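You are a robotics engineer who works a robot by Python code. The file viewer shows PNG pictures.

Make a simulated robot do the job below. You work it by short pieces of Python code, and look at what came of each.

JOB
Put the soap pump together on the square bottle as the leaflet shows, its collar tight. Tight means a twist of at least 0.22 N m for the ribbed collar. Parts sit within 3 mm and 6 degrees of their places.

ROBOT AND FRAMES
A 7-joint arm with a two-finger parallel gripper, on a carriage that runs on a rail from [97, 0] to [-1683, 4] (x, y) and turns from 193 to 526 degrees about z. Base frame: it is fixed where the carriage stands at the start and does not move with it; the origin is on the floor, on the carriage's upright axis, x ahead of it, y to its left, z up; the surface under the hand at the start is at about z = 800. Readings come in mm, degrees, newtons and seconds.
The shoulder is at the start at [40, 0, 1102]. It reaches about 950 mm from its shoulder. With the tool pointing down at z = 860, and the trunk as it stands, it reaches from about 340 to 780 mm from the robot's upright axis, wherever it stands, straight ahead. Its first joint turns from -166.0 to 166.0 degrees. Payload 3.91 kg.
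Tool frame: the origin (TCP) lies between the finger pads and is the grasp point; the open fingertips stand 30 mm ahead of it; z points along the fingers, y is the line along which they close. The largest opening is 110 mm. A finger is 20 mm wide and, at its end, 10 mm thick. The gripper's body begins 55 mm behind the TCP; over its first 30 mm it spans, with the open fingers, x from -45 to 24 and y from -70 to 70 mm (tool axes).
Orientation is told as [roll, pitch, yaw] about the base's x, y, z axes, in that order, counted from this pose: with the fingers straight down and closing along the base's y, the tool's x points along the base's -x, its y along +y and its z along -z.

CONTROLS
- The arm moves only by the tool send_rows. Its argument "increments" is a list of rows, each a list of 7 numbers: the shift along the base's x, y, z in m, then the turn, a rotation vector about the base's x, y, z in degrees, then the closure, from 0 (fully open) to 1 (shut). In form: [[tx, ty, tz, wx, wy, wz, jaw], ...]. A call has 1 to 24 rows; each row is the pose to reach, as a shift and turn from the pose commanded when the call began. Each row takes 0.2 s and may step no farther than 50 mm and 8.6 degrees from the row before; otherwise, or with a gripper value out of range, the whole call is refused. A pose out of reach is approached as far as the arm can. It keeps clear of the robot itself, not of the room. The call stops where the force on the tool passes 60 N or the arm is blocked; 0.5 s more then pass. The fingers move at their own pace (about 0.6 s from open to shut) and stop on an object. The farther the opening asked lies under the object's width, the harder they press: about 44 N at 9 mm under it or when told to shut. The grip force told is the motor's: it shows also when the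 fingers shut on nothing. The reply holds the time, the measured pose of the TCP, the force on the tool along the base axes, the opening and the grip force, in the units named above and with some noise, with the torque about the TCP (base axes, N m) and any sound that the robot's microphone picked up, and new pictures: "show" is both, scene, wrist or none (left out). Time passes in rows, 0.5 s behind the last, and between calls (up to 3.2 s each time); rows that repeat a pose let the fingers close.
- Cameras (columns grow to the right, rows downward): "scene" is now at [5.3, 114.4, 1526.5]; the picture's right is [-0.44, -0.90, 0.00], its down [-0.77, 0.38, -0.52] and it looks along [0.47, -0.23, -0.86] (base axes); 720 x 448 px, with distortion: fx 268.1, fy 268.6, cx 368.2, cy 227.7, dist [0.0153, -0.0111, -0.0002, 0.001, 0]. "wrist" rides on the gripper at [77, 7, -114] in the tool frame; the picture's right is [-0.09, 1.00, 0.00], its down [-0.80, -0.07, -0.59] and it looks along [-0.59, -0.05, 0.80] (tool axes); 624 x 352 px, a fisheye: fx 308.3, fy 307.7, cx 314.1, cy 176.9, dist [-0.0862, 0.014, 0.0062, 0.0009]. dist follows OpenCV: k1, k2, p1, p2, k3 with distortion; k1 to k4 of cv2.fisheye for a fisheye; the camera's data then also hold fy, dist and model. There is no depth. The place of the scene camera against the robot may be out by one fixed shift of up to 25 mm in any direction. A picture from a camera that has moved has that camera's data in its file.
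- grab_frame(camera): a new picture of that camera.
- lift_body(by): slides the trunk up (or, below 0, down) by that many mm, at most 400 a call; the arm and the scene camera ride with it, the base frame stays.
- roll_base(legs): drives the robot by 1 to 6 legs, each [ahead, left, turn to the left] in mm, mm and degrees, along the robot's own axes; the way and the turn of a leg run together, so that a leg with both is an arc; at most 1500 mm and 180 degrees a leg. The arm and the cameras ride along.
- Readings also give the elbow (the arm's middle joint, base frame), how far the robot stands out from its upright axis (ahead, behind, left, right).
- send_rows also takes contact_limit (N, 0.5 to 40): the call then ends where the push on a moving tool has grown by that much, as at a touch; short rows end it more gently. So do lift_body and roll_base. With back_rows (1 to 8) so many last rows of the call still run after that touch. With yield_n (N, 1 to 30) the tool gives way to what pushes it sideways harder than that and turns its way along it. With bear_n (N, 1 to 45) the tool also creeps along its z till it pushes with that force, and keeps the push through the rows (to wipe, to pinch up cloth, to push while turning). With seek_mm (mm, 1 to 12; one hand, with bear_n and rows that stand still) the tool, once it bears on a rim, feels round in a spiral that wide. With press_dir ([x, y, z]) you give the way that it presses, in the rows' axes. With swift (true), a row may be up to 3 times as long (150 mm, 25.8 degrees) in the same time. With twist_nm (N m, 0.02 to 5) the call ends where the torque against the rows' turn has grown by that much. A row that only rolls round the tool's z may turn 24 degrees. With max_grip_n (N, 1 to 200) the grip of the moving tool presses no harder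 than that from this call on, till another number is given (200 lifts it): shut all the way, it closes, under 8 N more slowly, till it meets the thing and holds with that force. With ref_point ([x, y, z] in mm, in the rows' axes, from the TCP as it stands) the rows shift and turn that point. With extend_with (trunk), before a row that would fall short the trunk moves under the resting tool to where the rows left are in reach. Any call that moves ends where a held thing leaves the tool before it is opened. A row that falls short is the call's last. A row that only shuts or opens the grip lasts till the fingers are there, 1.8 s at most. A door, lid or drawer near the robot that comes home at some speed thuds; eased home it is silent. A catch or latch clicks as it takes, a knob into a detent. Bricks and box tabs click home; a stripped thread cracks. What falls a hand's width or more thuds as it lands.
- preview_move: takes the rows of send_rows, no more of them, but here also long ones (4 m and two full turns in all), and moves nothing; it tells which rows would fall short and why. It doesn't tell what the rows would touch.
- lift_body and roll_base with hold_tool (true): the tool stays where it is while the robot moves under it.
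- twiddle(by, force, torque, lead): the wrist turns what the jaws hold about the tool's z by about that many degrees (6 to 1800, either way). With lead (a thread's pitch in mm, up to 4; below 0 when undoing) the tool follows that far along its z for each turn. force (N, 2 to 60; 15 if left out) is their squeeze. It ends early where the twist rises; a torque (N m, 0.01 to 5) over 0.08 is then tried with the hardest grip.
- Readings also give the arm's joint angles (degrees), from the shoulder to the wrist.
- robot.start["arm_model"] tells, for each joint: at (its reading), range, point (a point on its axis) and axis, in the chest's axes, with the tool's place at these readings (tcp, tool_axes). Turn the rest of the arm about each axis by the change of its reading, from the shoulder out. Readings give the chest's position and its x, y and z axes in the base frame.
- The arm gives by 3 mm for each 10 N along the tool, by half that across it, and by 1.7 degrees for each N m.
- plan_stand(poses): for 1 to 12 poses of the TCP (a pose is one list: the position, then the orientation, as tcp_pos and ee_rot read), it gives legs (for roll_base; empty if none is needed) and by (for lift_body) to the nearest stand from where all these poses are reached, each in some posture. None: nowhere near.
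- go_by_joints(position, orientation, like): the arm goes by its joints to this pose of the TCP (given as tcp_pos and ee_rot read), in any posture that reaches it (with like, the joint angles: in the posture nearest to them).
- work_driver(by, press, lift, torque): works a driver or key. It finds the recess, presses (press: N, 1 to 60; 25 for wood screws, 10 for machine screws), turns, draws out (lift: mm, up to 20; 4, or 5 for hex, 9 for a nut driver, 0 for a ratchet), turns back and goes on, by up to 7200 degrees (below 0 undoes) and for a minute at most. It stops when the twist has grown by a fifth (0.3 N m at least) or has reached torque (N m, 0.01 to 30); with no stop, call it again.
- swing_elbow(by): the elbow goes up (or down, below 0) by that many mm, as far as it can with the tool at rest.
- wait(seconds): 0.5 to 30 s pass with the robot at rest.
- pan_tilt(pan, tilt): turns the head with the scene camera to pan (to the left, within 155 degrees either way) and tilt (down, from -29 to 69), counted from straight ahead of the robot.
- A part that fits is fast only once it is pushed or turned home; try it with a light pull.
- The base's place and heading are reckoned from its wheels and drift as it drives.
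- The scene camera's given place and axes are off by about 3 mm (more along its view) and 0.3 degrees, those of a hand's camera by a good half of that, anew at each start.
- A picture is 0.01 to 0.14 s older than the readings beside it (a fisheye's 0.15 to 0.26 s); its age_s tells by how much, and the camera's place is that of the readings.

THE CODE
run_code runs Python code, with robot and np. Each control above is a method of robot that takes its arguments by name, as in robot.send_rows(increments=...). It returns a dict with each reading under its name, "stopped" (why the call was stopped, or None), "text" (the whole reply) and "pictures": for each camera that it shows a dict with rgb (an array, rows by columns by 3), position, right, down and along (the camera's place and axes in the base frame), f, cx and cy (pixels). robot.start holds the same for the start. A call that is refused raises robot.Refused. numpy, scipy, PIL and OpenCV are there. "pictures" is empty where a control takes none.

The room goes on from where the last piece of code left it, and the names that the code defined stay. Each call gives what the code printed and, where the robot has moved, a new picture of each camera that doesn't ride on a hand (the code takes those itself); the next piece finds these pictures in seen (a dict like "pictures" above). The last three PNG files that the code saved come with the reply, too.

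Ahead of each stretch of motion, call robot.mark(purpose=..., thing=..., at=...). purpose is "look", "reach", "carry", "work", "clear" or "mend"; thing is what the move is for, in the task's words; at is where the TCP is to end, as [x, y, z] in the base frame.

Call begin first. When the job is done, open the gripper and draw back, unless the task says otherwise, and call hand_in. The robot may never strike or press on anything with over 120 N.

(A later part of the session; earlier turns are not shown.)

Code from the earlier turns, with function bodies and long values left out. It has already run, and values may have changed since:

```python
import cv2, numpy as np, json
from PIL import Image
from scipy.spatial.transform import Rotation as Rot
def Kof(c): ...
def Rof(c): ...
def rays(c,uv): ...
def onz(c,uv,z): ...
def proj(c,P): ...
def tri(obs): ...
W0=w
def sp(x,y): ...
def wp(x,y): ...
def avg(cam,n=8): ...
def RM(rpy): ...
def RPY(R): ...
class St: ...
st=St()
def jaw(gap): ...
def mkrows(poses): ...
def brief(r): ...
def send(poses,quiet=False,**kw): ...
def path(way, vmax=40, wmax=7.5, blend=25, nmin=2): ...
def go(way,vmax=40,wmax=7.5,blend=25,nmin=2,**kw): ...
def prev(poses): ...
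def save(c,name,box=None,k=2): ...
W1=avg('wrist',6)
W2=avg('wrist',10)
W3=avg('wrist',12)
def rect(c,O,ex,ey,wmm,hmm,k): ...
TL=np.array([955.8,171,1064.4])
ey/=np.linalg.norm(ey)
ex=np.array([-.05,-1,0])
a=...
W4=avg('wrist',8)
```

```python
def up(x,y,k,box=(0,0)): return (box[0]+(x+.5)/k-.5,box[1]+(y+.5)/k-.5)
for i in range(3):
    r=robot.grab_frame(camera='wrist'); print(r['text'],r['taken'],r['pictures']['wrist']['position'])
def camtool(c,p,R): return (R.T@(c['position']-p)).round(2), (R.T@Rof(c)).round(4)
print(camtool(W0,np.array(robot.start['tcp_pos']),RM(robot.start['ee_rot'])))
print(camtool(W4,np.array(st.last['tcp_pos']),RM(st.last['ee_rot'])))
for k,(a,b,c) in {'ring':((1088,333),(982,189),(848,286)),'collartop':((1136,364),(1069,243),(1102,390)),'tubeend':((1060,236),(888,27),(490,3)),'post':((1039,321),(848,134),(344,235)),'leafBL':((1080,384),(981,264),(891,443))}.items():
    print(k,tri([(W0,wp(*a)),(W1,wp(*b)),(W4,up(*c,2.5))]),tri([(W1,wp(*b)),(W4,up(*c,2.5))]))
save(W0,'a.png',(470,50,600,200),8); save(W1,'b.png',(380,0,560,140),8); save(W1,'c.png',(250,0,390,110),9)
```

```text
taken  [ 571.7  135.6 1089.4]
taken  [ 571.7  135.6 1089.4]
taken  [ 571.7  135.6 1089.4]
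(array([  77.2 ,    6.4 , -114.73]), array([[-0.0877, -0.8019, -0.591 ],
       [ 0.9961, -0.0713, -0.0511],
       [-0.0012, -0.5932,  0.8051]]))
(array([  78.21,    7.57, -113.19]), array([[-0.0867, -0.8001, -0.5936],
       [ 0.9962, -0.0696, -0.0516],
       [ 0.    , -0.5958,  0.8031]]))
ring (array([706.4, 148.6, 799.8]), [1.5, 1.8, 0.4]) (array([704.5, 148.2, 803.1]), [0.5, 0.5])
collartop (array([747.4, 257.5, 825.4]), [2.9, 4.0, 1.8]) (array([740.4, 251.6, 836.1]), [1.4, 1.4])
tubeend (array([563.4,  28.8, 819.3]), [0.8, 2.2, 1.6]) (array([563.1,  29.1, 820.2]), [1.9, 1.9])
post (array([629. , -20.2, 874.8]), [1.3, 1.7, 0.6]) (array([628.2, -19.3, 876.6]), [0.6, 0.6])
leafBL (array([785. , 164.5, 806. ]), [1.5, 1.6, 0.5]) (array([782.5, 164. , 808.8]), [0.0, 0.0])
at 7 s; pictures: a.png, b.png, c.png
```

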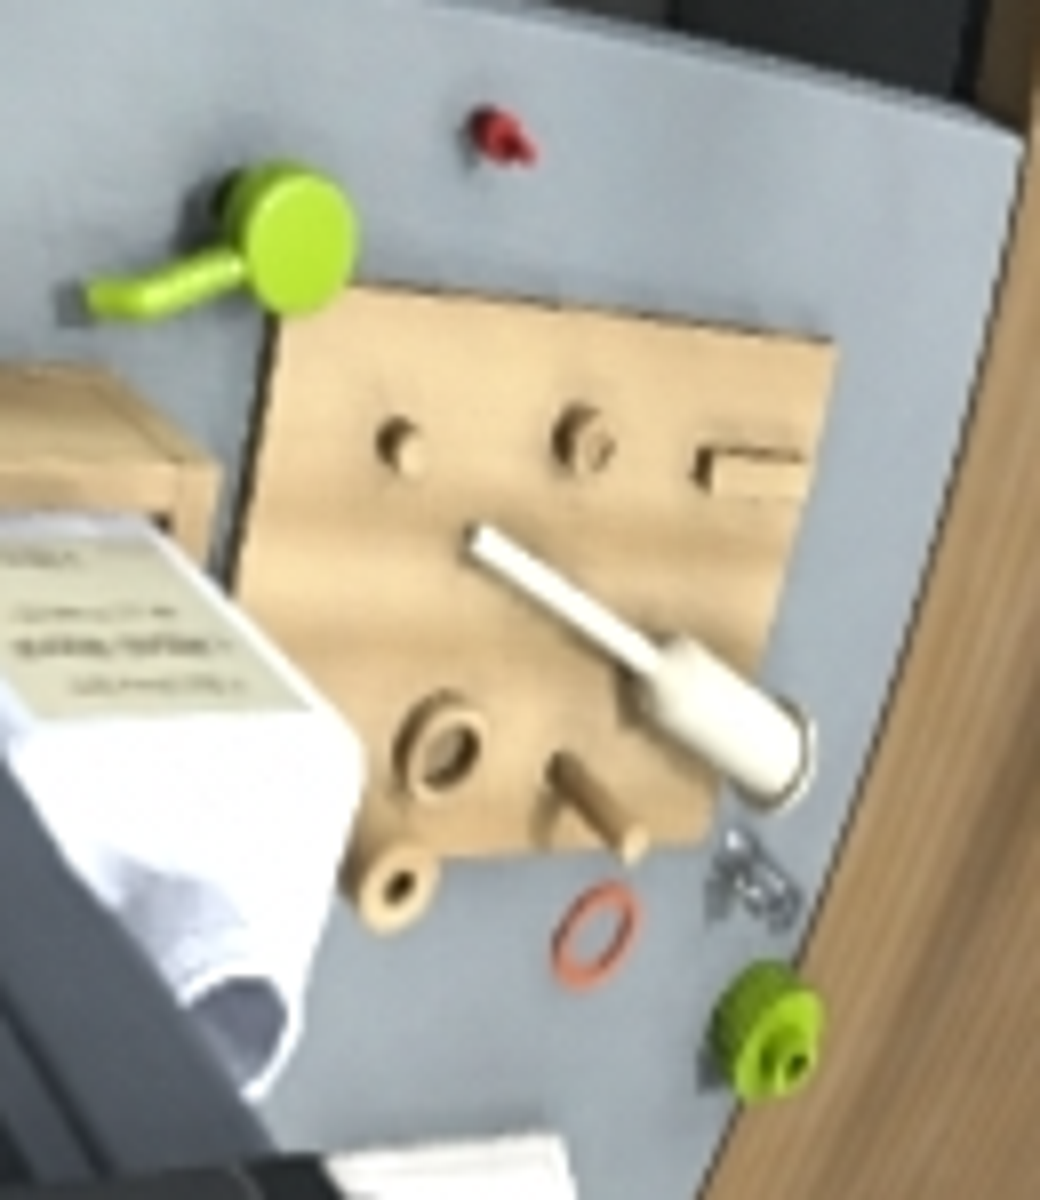

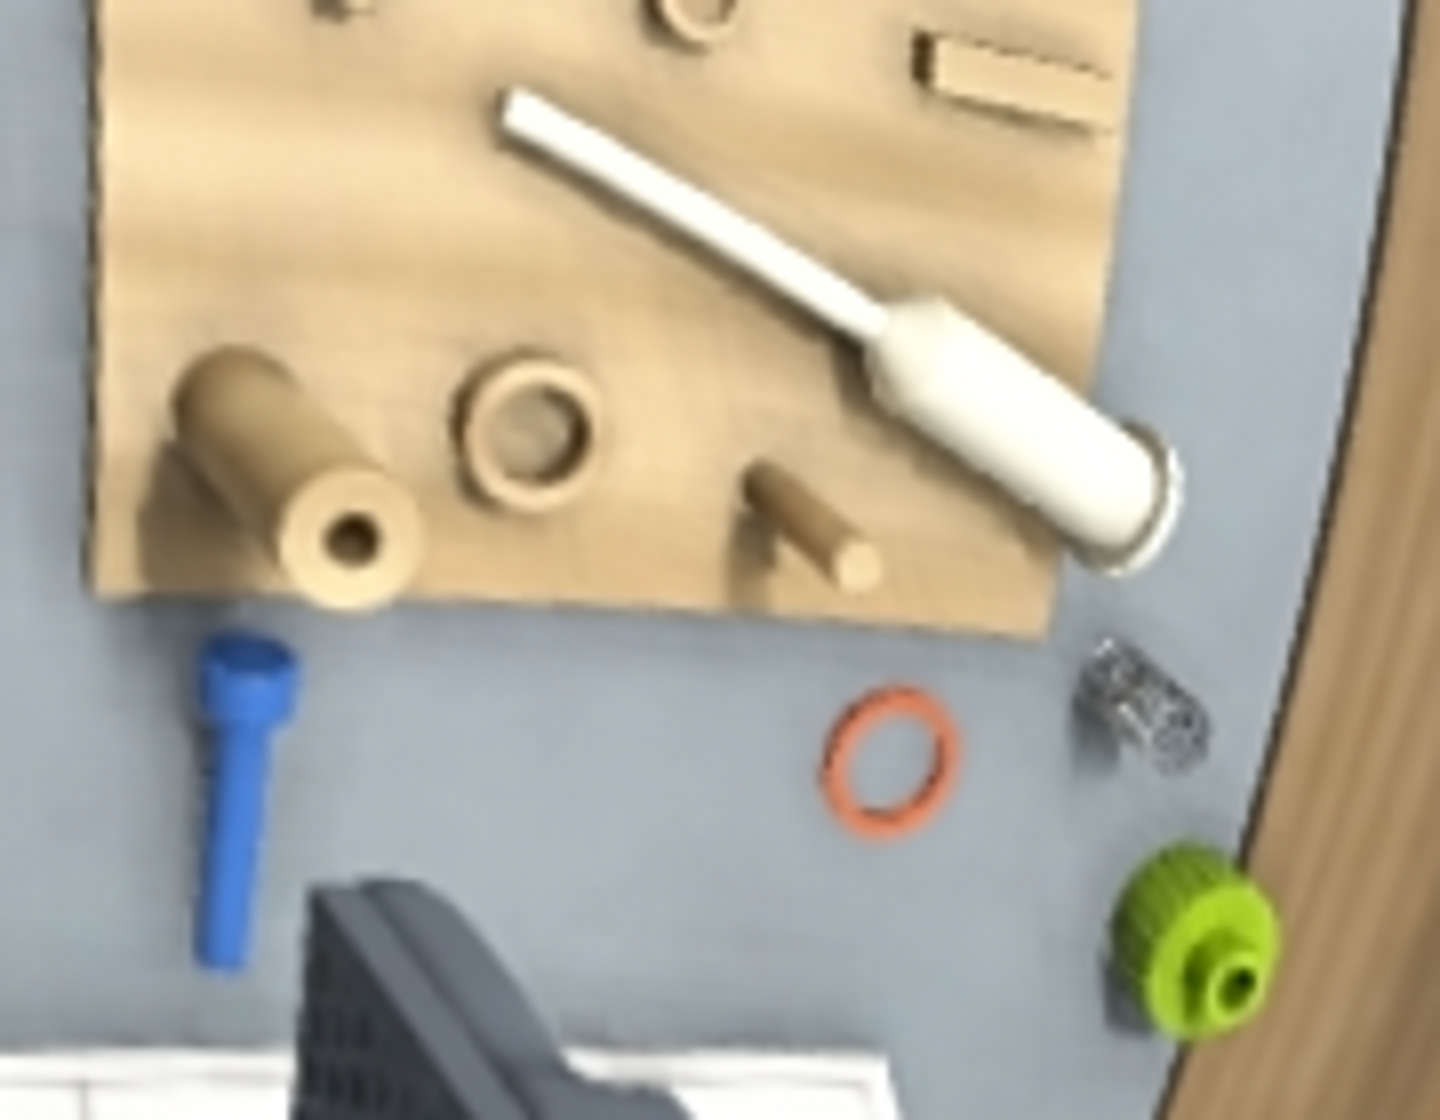

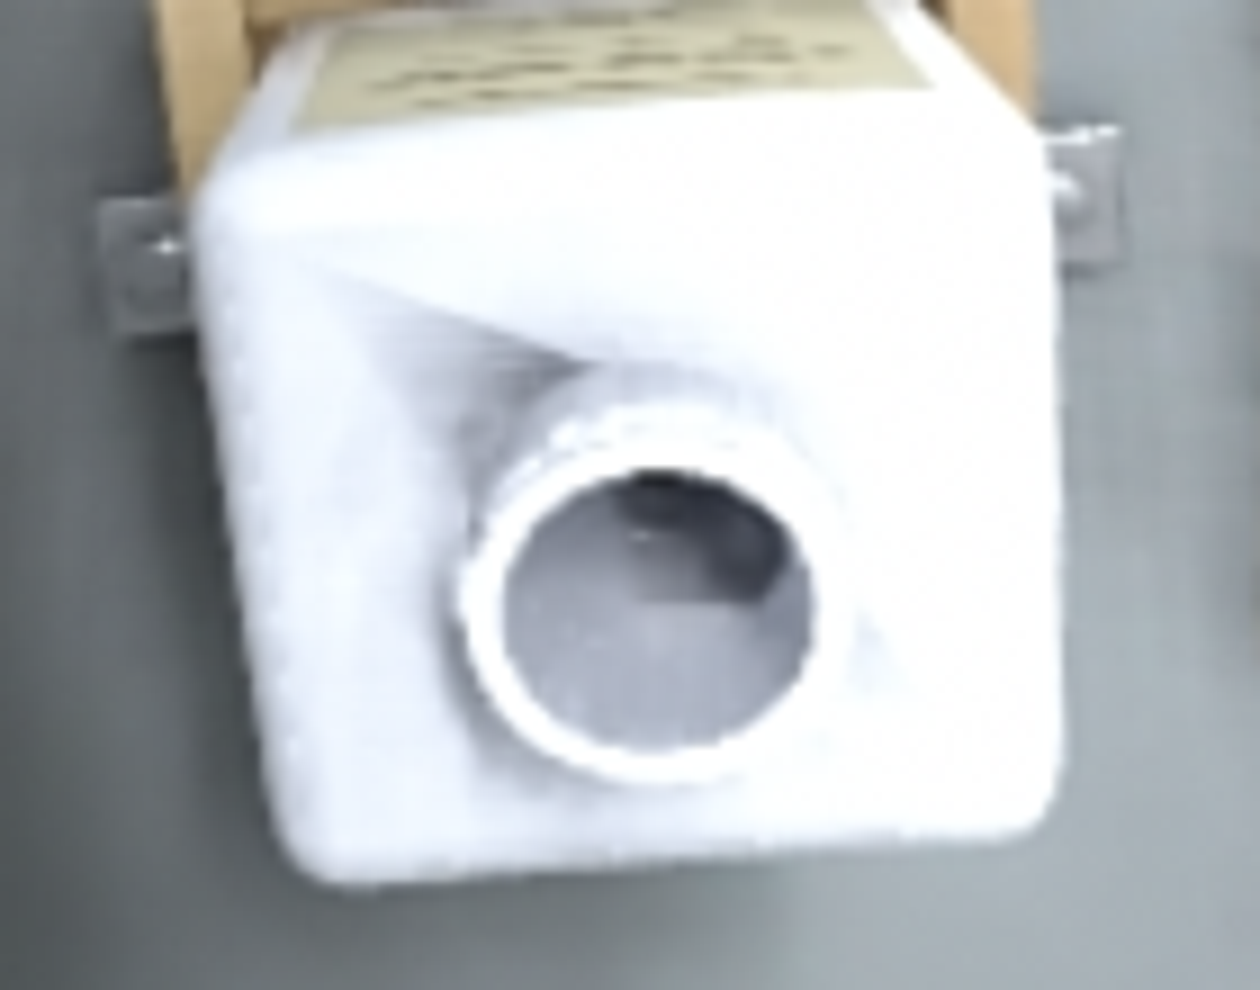

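```python
from scipy.optimize import least_squares
from scipy.ndimage import map_coordinates
def top(c,ctr,z,half=30,k=12,grid=10,name=None,circ=()):
    # top view: up = +x, left = +y
    im=rect(c,[ctr[0]+half,ctr[1]+half,z],[0,-1,0],[-1,0,0],2*half,2*half,k).copy()
    f=lambda x,y:(int(round((ctr[1]+half-y)*k)),int(round((ctr[0]+half-x)*k)))
    for g in np.arange(np.ceil((ctr[0]-half)/grid)*grid,ctr[0]+half,grid):
        p=f(g,ctr[1]+half);cv2.line(im,p,(p[0]+12,p[1]),(255,0,255),1);cv2.putText(im,'%d'%g,(14,p[1]+4),0,.4,(255,0,255),1)
        for h in np.arange(np.ceil((ctr[1]-half)/grid)*grid,ctr[1]+half,grid): cv2.circle(im,f(g,h),1,(255,0,255),-1)
    for g in np.arange(np.ceil((ctr[1]-half)/grid)*grid,ctr[1]+half,grid):
        p=f(ctr[0]+half,g);cv2.line(im,p,(p[0],p[1]+12),(255,0,255),1);cv2.putText(im,'%d'%g,(p[0]-14,26),0,.4,(255,0,255),1)
    for (x,y,rr) in circ: cv2.circle(im,f(x,y),int(round(rr*k)),(0,255,255),1)
    if name: Image.fromarray(im).save(name)
    return im
def edgefit(c,ctr,z,r0,feat,sign,dr=2.5,angs=None,it=2):
    # strongest radial edge of feat(rgb) near radius r0; sign +1: feat rises outward
    F=feat(c['rgb'].astype(float)); ctr=np.array(ctr[:2],float)
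    A=np.radians(np.arange(0,360,6) if angs is None else np.array(angs))
    for _ in range(it):
        rs=np.arange(r0-dr,r0+dr,.05);pts=[]
        for a in A:
            P=np.c_[ctr[0]+rs*np.cos(a),ctr[1]+rs*np.sin(a),np.full(len(rs),z)]
            uv=proj(c,P);v=map_coordinates(F,[uv[:,1],uv[:,0]],order=3,mode='nearest')
            g=sign*np.gradient(v);i=np.argmax(g)
            if 1<i<len(rs)-2: pts.append(P[i,:2])
        pts=np.array(pts)
        s=least_squares(lambda q:np.linalg.norm(pts-q[:2],axis=1)-q[2],[*ctr,r0],loss='soft_l1',f_scale=.2)
        ctr=s.x[:2];r0=s.x[2]
    return s.x.round(2),round(float(np.std(s.fun)),2),len(pts)
orange=lambda a:a[...,0]-a[...,2]
gray=lambda a:a.mean(-1)
for z in(800,803):
  for c in(W4,W1):
    p=onz(c,up(848,286,2.5) if c is W4 else wp(982,189),z)
    print(z,edgefit(c,p,z,17.5,orange,-1),edgefit(c,p,z,13.5,orange,1))
n1=up(660,608,9,(250,0)); n0=up(232,1032,8,(470,50))
print(tri([(W1,n1),(W0,n0)]))
for z in (965,970,975,980):
    p=onz(W1,n1,z);print(z,edgefit(W1,p,z,13.5,gray,1))
top(W4,(704,150),803,80,7,name='a.png')
```

```text
800 (array([707.17, 148.15,  18.73]), 0.22, 60) (array([707.11, 148.15,  13.9 ]), 0.16, 60)
800 (array([706.98, 151.26,  19.44]), 0.23, 60) (array([706.85, 151.14,  12.81]), 0.35, 60)
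803 (array([705.76, 148.02,  18.54]), 0.22, 60) (array([705.7 , 148.02,  13.76]), 0.16, 60)
803 (array([705.42, 149.14,  19.31]), 0.23, 60) (array([705.29, 149.04,  12.73]), 0.34, 60)
(array([ 583.2, -150.5,  980.2]), [0.4, 0.4])
965 (array([ 590.23, -150.85,   16.15]), 0.17, 60)
970 (array([ 588.23, -150.89,   15.85]), 0.17, 60)
975 (array([ 586.22, -150.93,   15.55]), 0.16, 60)
980 (array([ 584.22, -150.96,   15.25]), 0.16, 60)
at 7 s; pictures: a.png
```

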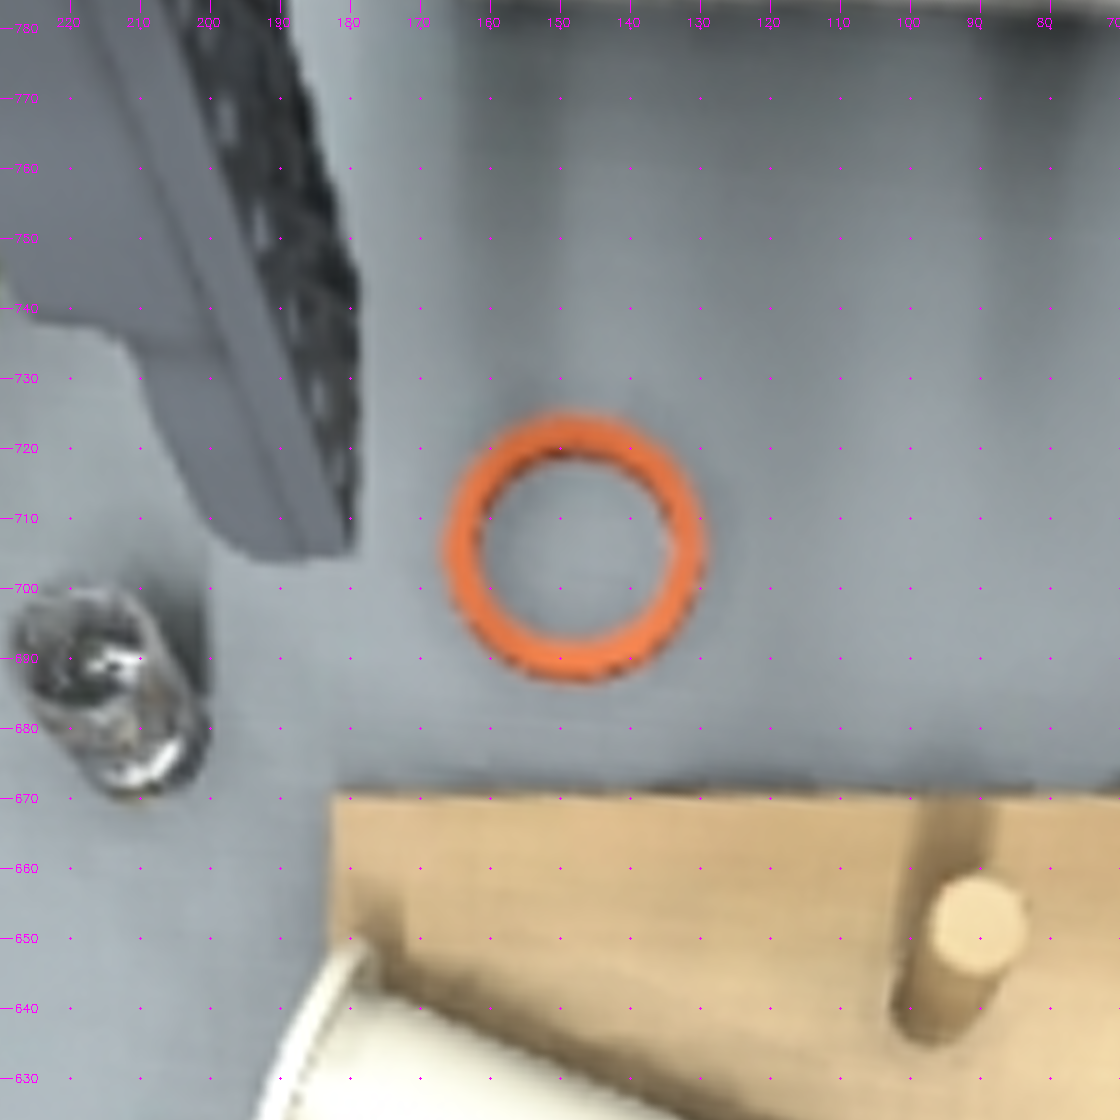

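```python
CAL=[(W0,robot.start),(W4,st.last)]
def snap(n=6):
    c=avg('wrist',n); CAL.append((c,st.last)); c['read']=st.last; c['cmd']=(st.p.copy(),st.R.copy()); return c
def camTool():
    t=np.mean([RM(r['ee_rot']).T@(c['position']-np.array(r['tcp_pos'])) for c,r in CAL],0)
    Rm=Rot.from_matrix([RM(r['ee_rot']).T@Rof(c) for c,r in CAL]).mean().as_matrix()
    return t,Rm
def toolpose(c):
    t,Rm=camTool(); R=Rof(c)@Rm.T; return c['position']-R@t,R
go([((700,147,900),None,None),((705,148,858),None,jaw(52))],vmax=35)
W5=snap(); print(camTool(),toolpose(W5)[0],RPY(toolpose(W5)[1]))
for z in(800,803): print(z,edgefit(W5,(705.5,148),z,18.5,orange,-1),edgefit(W5,(705.5,148),z,13.8,orange,1))
save(W5,'a.png',(180,0,480,230),4.5)
```

```text
{'stopped': None, 'time_s': 8.5, 'tcp_pos': [704.5, 147.1, 858.8], 'ee_rot': [-0.1, 0.1, -0.1], 'force': [0.3, 0.3, 0.7], 'ft_torque': [-0.01, 0.01, -0.01], 'finger_gap': 51.8, 'grip_force': 0.0, 'joint angles': [-5.9, 65.2, 14.0, 58.7, -15.0, 57.7, 20.1]}
   ["joints allow a turn about the tool's z of: [180.0, -210.0]"]
(array([  77.70859249,    6.67680402, -114.76699597]), array([[-8.76738740e-02, -8.00880988e-01, -5.92370605e-01],
       [ 9.96148894e-01, -7.09773571e-02, -5.14742232e-02],
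       [-8.20173246e-04, -5.94602268e-01,  8.04019571e-01]])) [704.52201301 146.45790025 860.42870353] [-0.07564217  0.08356544 -0.15798733]
800 (array([710.63, 148.56,  19.2 ]), 0.16, 60) (array([710.44, 148.55,  14.22]), 0.18, 60)
803 (array([709.19, 148.65,  18.87]), 0.16, 60) (array([709.01, 148.63,  13.98]), 0.17, 60)
at 8 s; pictures: scene, a.png
```

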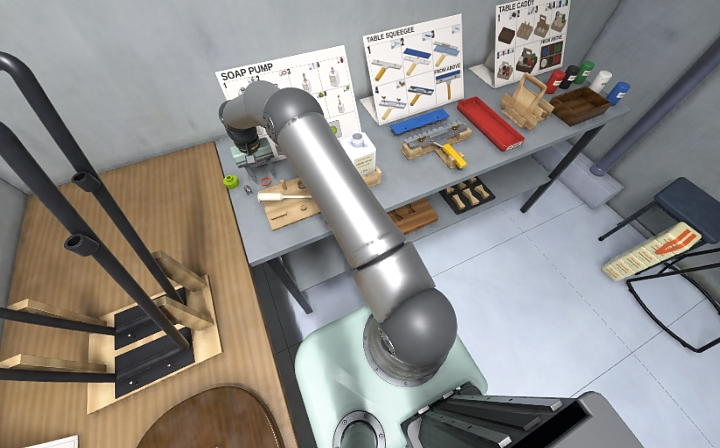

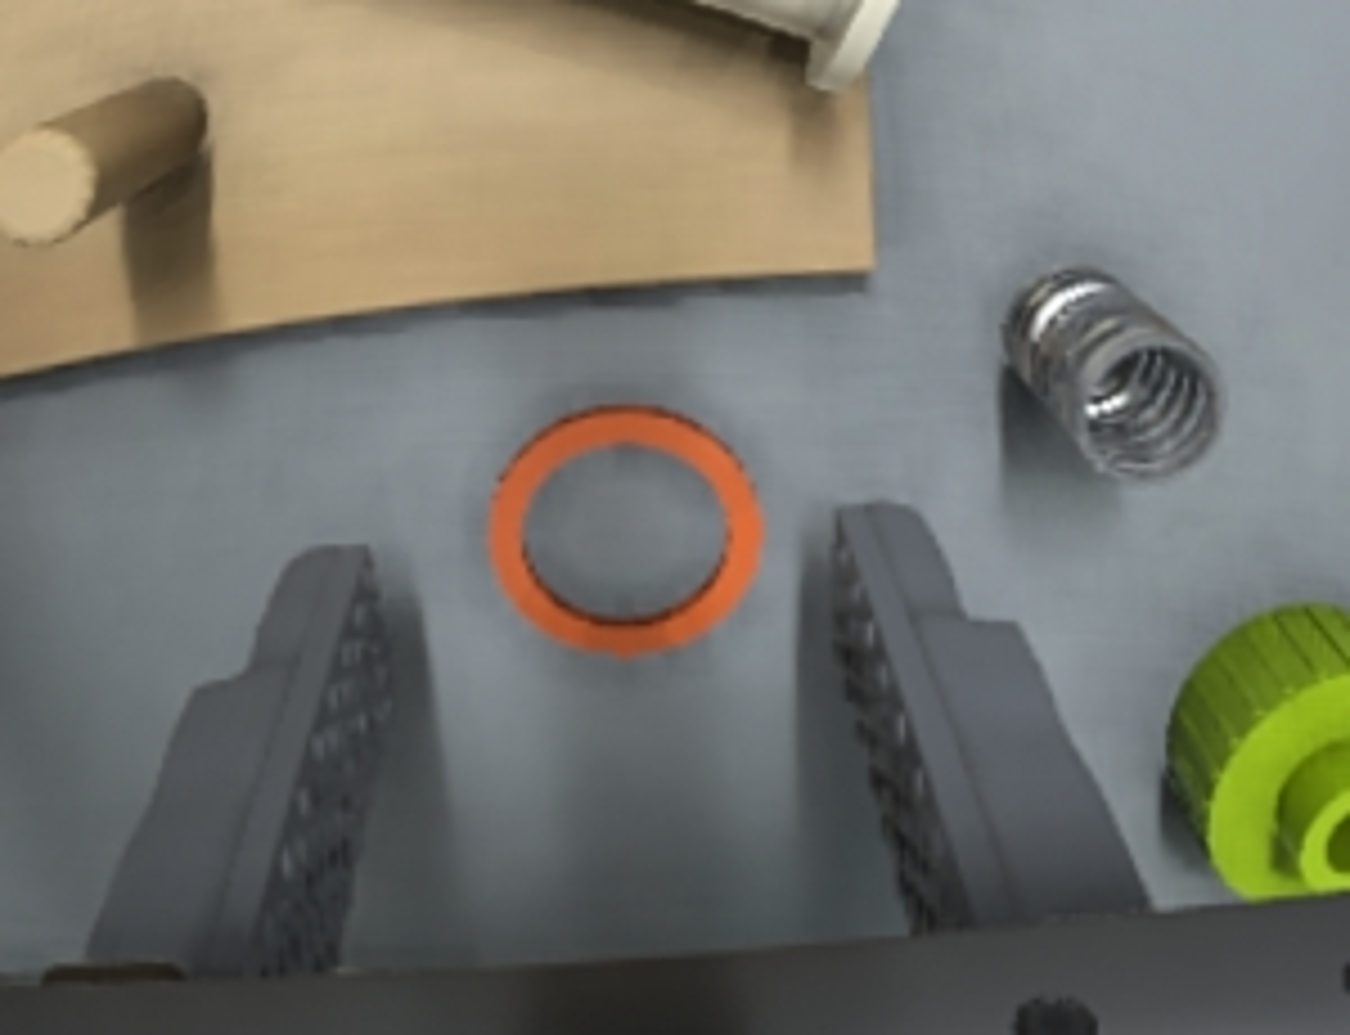

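```python
W5b=avg('wrist',6); print(W5['position'],W5b['position'],W5['age_s'],W5b['age_s'],np.abs(W5['rgb'].astype(float)-W5b['rgb']).mean())
for z in(800,803): print(z,edgefit(W5b,(709,148),z,18.5,orange,-1),edgefit(W5b,(709,148),z,13.8,orange,1))
r=robot.grab_frame(camera='wrist'); print(r['text'], r['taken'])
# finger corners in tool frame
t,Rm=camTool()
CT=dict(W5b); CT['position']=t; CT['right'],CT['down'],CT['along']=Rm.T
for uv in (up(368,547,4.5,(180,0)),up(838,509,4.5,(180,0))): print(onz(CT,uv,30))
for uv in (wp(420,257),wp(838,223)): print(onz(CT,uv,30))
```

```text
[627.  153.5 975.3] [627.  153.5 975.3] 0.178 0.178 3.2092438811188813
800 (array([710.61, 148.58,  19.21]), 0.17, 60) (array([710.46, 148.55,  14.24]), 0.18, 60)
803 (array([709.18, 148.66,  18.88]), 0.17, 60) (array([709.04, 148.64,  14.  ]), 0.18, 60)
taken 
[  9.9738211  -27.05931077  30.        ]
[10.08108386 27.83420096 30.        ]
[  9.48259568 -57.04903383  30.        ]
[ 9.81333501 57.17778783 30.        ]
at 8 s; pictures: none, as the robot has not moved
```

```python
R=RM([0,0,0])
r=send([((707,149.5,848),R,jaw(52)),((708,149.5,841),R,jaw(52))]+[((708,149.5,z),R,jaw(52)) for z in np.arange(838.5,823,-2.)],contact_limit=3)
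W6=snap(); print(toolpose(W6)[0],RPY(toolpose(W6)[1]))
for z in(800,803,806): print(z,edgefit(W6,(709,148),z,18.5,orange,-1),edgefit(W6,(709,148),z,13.8,orange,1))
save(W6,'a.png',(180,0,480,230),4.5)
```

```text
{'stopped': "stopped in row 10: the force on the tool changed by as much as was asked; the commanded pose now lies on the row's line, as far along as the tool got", 'time_s': 11.2, 'tcp_pos': [707.7, 148.9, 830.2], 'ee_rot': [-0.1, 0.1, -0.1], 'force': [0.7, -0.1, 0.2], 'ft_torque': [-0.05, 0.01, -0.01], 'finger_gap': 51.8, 'grip_force': 0.0, 'joint angles': [-6.4, 68.8, 13.5, 56.4, -15.1, 56.4, 20.0]}
   ["joints allow a turn about the tool's z of: [170.0, -210.0]", "stopped in row 10: the force on the tool changed by as much as was asked; the commanded pose now lies on the row's line, as far along as the tool got"]
[707.35445666 148.33114383 830.53550604] [-0.11106738  0.07995286 -0.16442776]
800 (array([709.48, 148.11,  19.3 ]), 0.2, 60) (array([709.49, 148.14,  14.3 ]), 0.22, 60)
803 (array([707.84, 148.26,  18.9 ]), 0.19, 60) (array([707.85, 148.29,  14.  ]), 0.22, 60)
806 (array([706.2 , 148.41,  18.5 ]), 0.19, 60) (array([706.19, 148.44,  13.7 ]), 0.22, 60)
at 11 s; pictures: scene, a.png
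```

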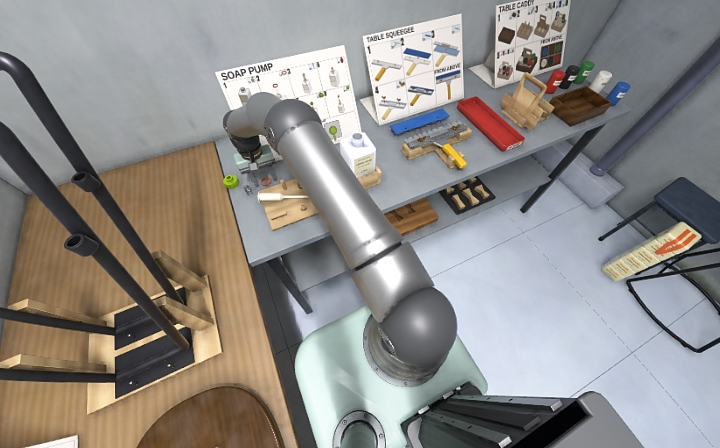

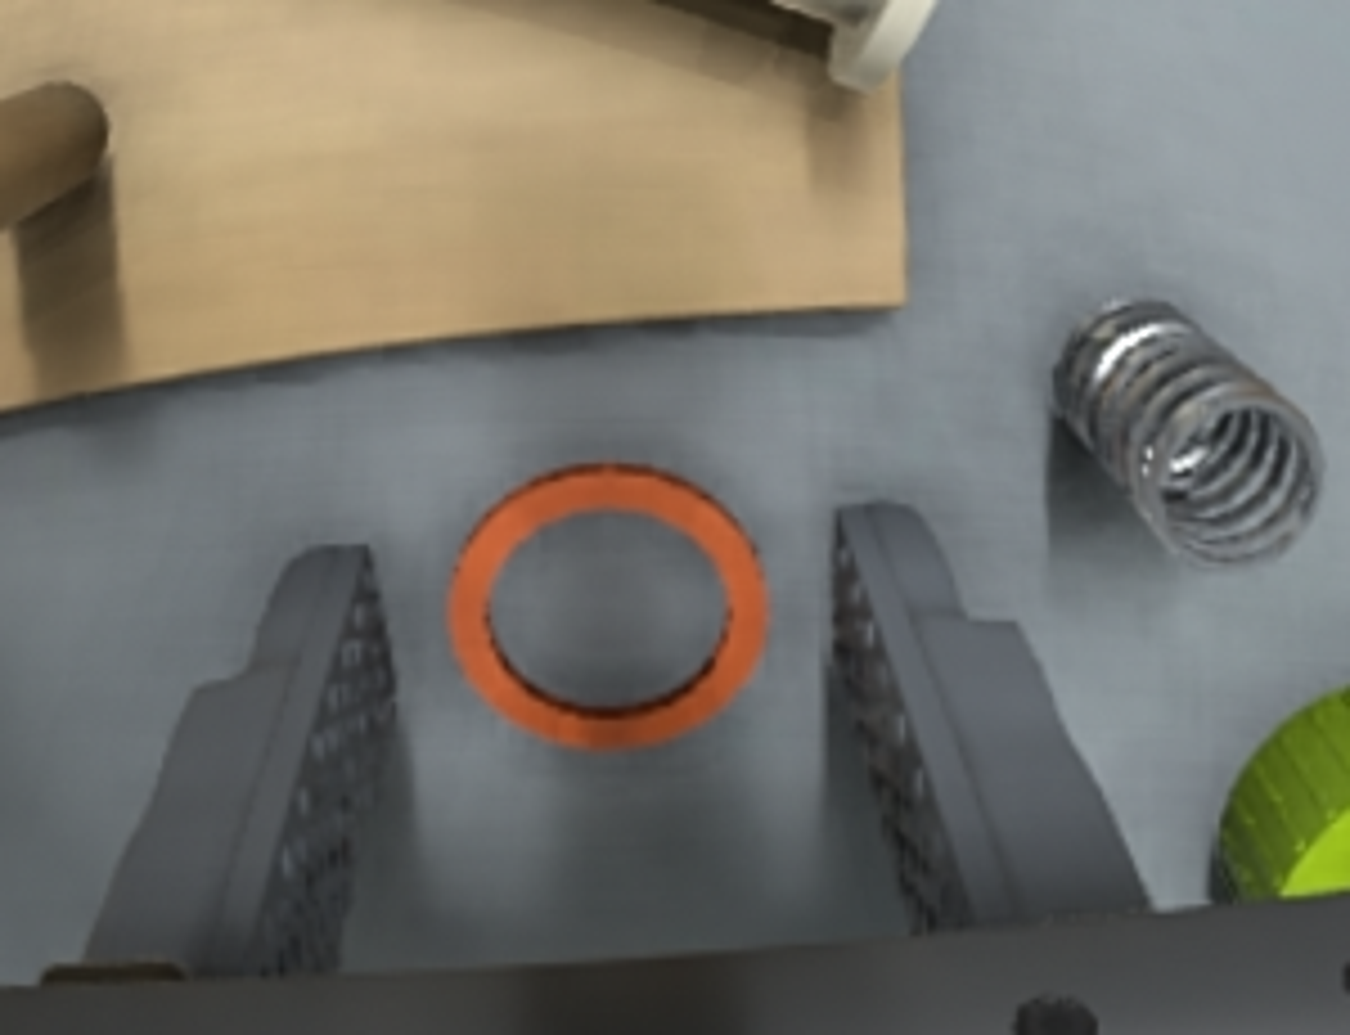

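```python
r=send([(st.p,st.R,jaw(20))],max_grip_n=10)
W7=snap(); save(W7,'a.png',(180,0,480,230),4.5)
```

```text
{'stopped': None, 'time_s': 12.6, 'tcp_pos': [707.6, 149.0, 830.2], 'ee_rot': [-0.1, 0.1, -0.1], 'force': [0.8, 0.3, 0.7], 'ft_torque': [-0.02, 0.02, 0.0], 'finger_gap': 36.5, 'grip_force': 11.6, 'joint angles': [-6.4, 68.8, 13.5, 56.4, -15.1, 56.4, 20.0]}
   ['mean force: [0.0, 0.08, 0.15]', "joints allow a turn about the tool's z of: [170.0, -210.0]"]
at 13 s; pictures: scene, a.png
```

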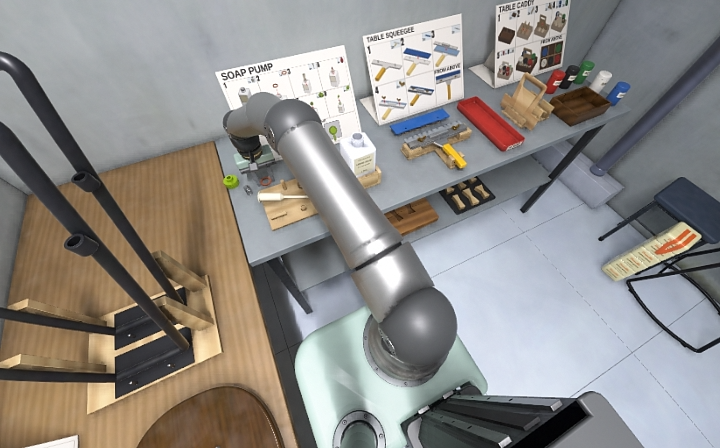

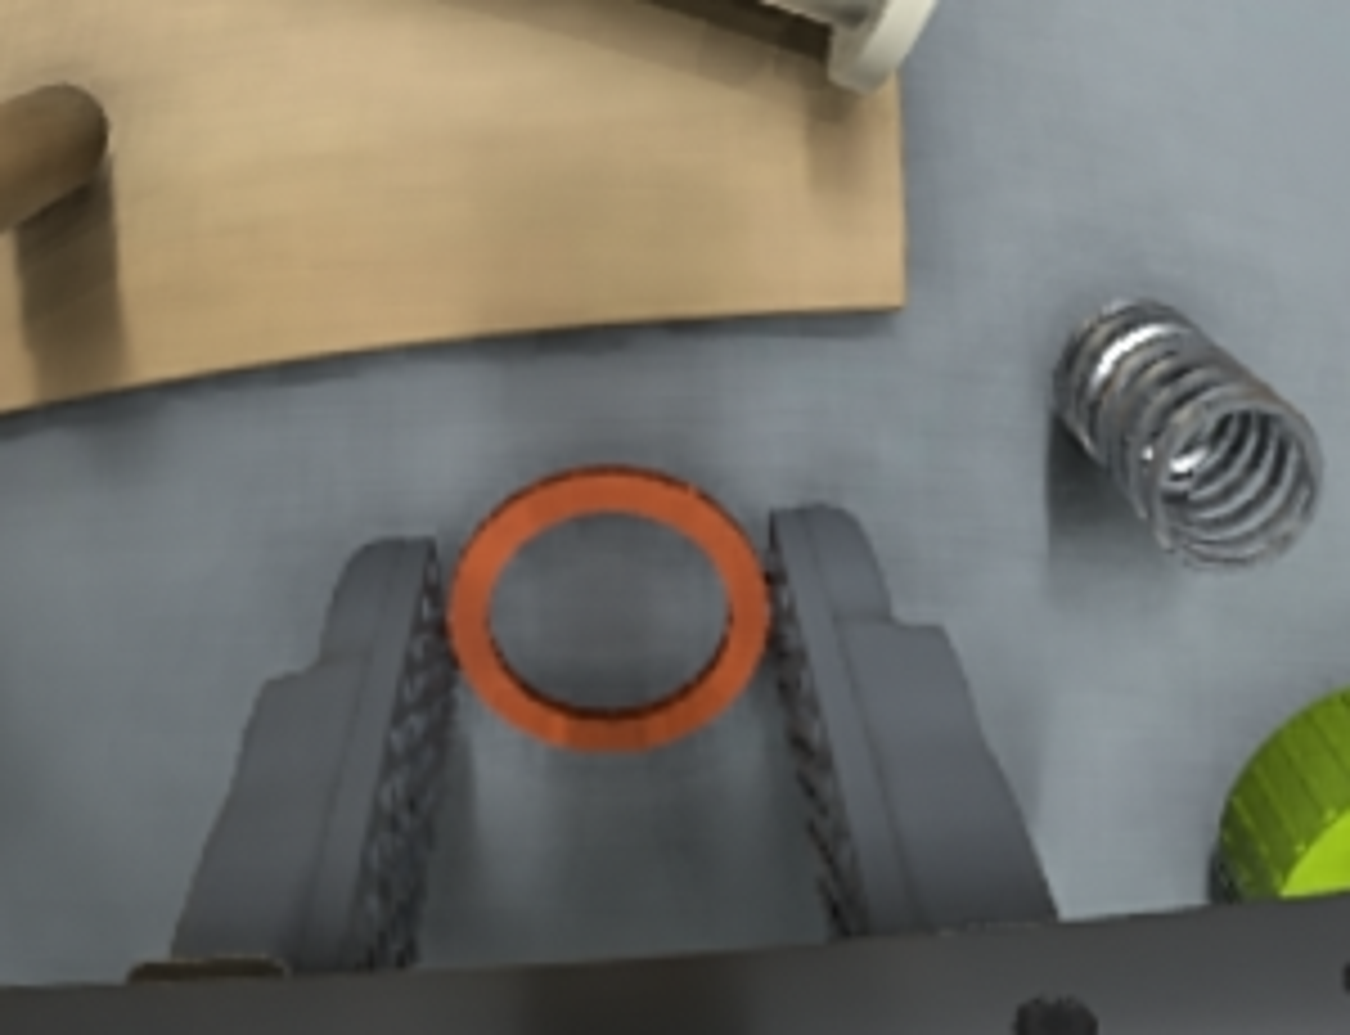

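```python
robot.mark(purpose='carry',thing='gasket',at=[584,-151,1011])
R=RM([0,0,0])
go([((700,145,880),R,None),((600,60,990),R,None)],vmax=35)
W8=snap(); save(W8,'a.png',(0,0,624,240),2.5)
go([((588,-60,1045),R,None),((584,-150,1045),R,None)],vmax=35)
W9=snap(); save(W9,'b.png',(180,0,480,230),4.5)
print(toolpose(W9)[0])
```

```text
{'stopped': None, 'time_s': 14.6, 'tcp_pos': [601.1, 62.4, 988.7], 'ee_rot': [-0.1, 0.0, -0.1], 'force': [-0.2, 0.5, 0.1], 'ft_torque': [-0.04, 0.05, 0.04], 'finger_gap': 36.5, 'grip_force': 10.8, 'joint angles': [4.5, 37.2, 15.3, 91.5, -11.6, 52.8, 15.0]}
   ["joints allow a turn about the tool's z of: [210.0, -220.0]"]
{'stopped': None, 'time_s': 16.7, 'tcp_pos': [584.5, -147.8, 1043.8], 'ee_rot': [-0.1, 0.1, -0.1], 'force': [0.0, 1.4, -0.1], 'ft_torque': [-0.03, 0.0, 0.04], 'finger_gap': 36.5, 'grip_force': 11.2, 'joint angles': [25.8, 33.2, 15.1, 88.6, -9.5, 59.5, -8.1]}
   ["joints allow a turn about the tool's z of: [230.0, -200.0]"]
[ 583.54328253 -148.10550091 1043.03027218]
at 17 s; pictures: scene, a.png, b.png
```

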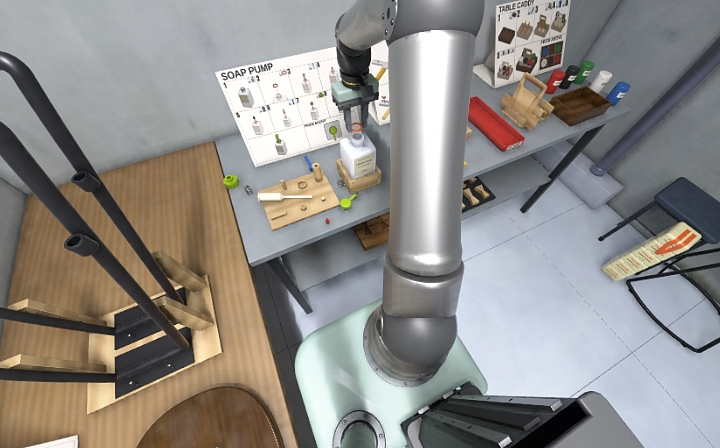

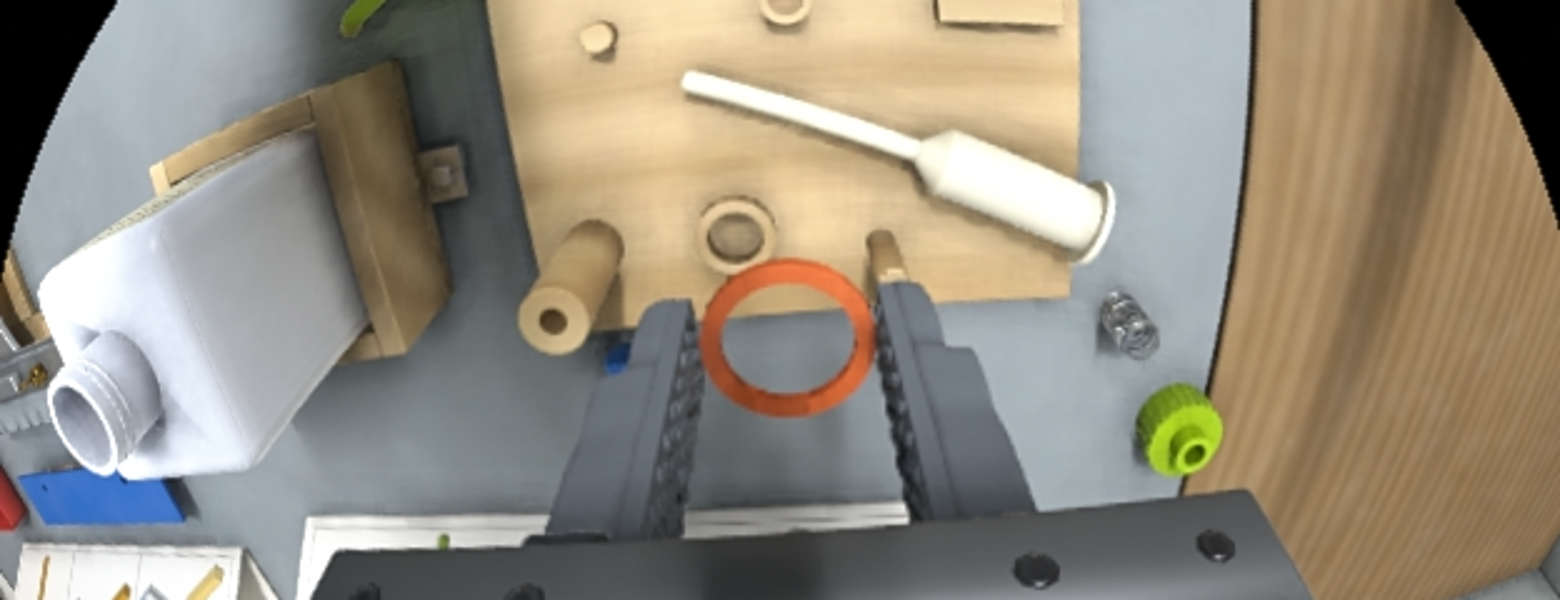

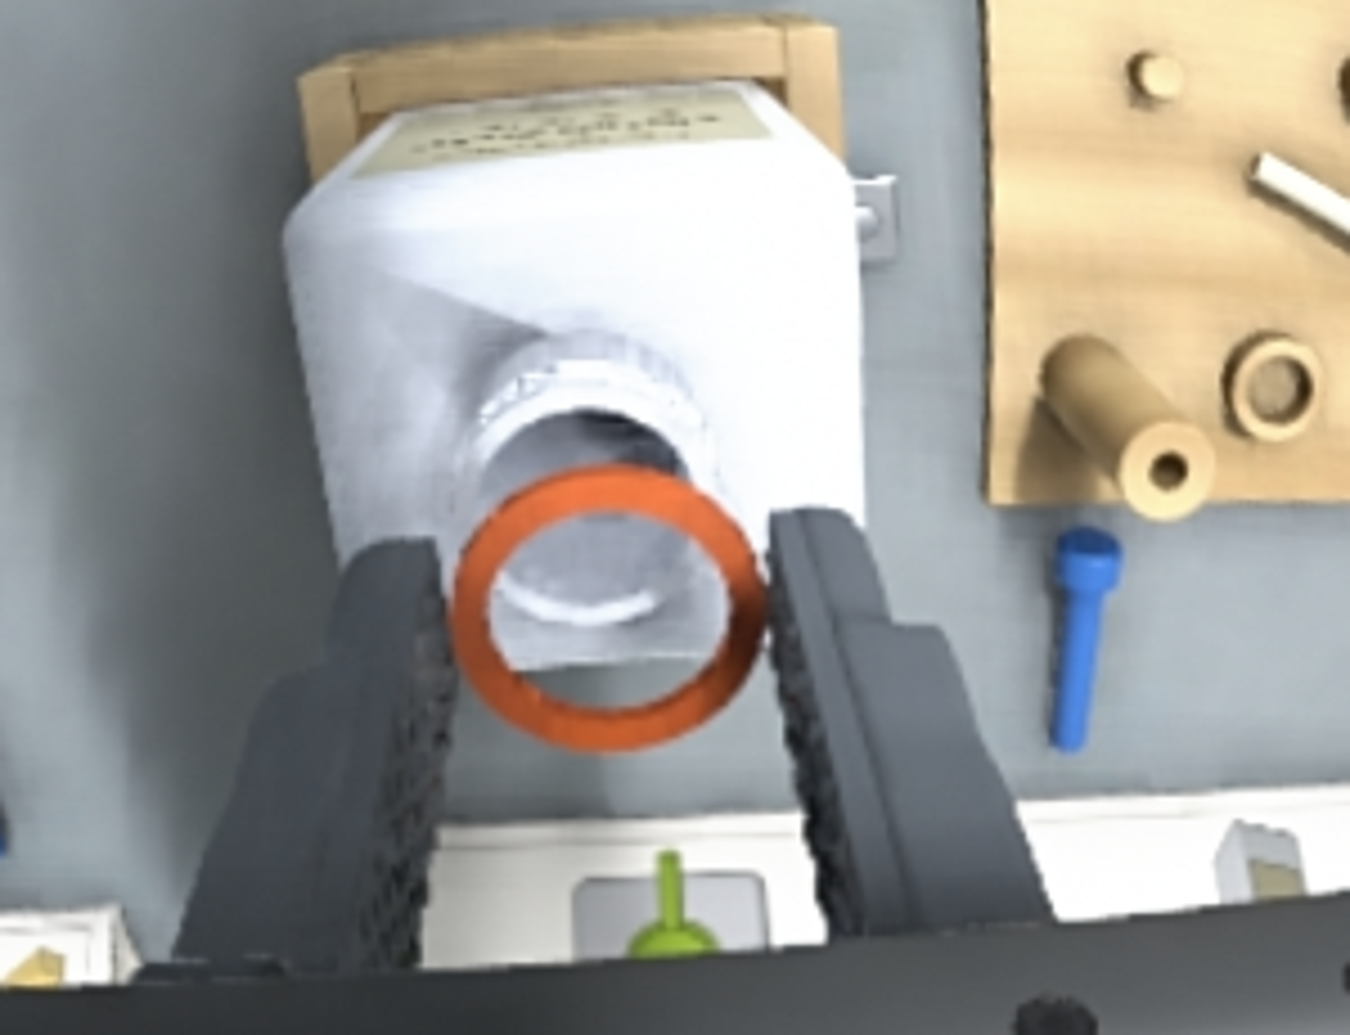

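```python
W9b=avg('wrist',6); print(W9['position'],W9b['position'],np.abs(W9['rgb'].astype(float)-W9b['rgb']).mean())
print(camTool()[0])
for c,r in CAL: print((RM(r['ee_rot']).T@(c['position']-np.array(r['tcp_pos']))).round(1))
def intool(c):
    t,Rm=camTool(); CT=dict(c); CT['position']=t; CT['right'],CT['down'],CT['along']=Rm.T; return CT
print('ring in tool',edgefit(intool(W9b),(0,0),27.5,18.8,orange,-1),edgefit(intool(W9b),(0,0),27.5,14,orange,1))
print('neck tri',tri([(W1,n1),(W8,up(79,416,2.5))]),tri([(W0,n0),(W1,n1),(W8,up(79,416,2.5))]))
angs=list(range(-30,40,4))+list(range(130,235,4))
for z in(976,978,980,982):
    print(z,edgefit(W9b,(584,-151),z,15.3,gray,1,dr=2,angs=angs),edgefit(W1,(584,-151),z,15.3,gray,1),edgefit(W8,onz(W8,up(79,416,2.5),z),z,15.3,gray,1))
a=top(W9b,(584,-151),980,30,10,circ=[(584,-151,15.3)]);b=top(W8,(584,-151),980,30,10,circ=[(584,-151,15.3)])
Image.fromarray(np.hstack([a,b])).save('a.png')
```

```text
[ 505.4 -141.8 1158. ] [ 505.4 -141.8 1158. ] 4.6917340472027975
[  78.29556669    6.12561422 -114.87580837]
[  77.2    6.4 -114.7]
[  78.2    7.6 -113.2]
[  77.7    6.1 -116.4]
[  78.2    6.1 -115.2]
[  78.2    6.1 -115.2]
[  79.2    5.1 -115.4]
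[  79.3    5.7 -114.1]
ring in tool (array([-0.24, -0.47, 18.95]), 0.35, 60) (array([ 0.18, -0.27, 13.69]), 0.29, 60)
neck tri (array([ 581. , -150.8,  984.8]), [0.7, 0.7]) (array([ 581.3, -151.8,  983.4]), [1.2, 1.4, 0.8])
976 (array([ 583.84, -148.31,   15.57]), 0.86, 37) (array([ 585.83, -150.93,   15.5 ]), 0.16, 60) (array([ 588.05, -168.57,   15.62]), 1.03, 41)
978 (array([ 585.19, -151.66,   14.28]), 0.49, 33) (array([ 585.02, -150.95,   15.37]), 0.16, 60) (array([ 587.52, -165.43,   15.99]), 0.64, 35)
980 (array([ 585.8 , -151.78,   15.44]), 0.23, 44) (array([ 584.22, -150.96,   15.25]), 0.16, 60) (array([ 586.37, -161.61,   15.76]), 1.06, 32)
982 (array([ 584.89, -151.67,   15.27]), 0.23, 44) (array([ 583.42, -150.98,   15.13]), 0.16, 60) (array([ 583.45, -156.99,   15.84]), 1.33, 38)
at 17 s; pictures: a.png
```

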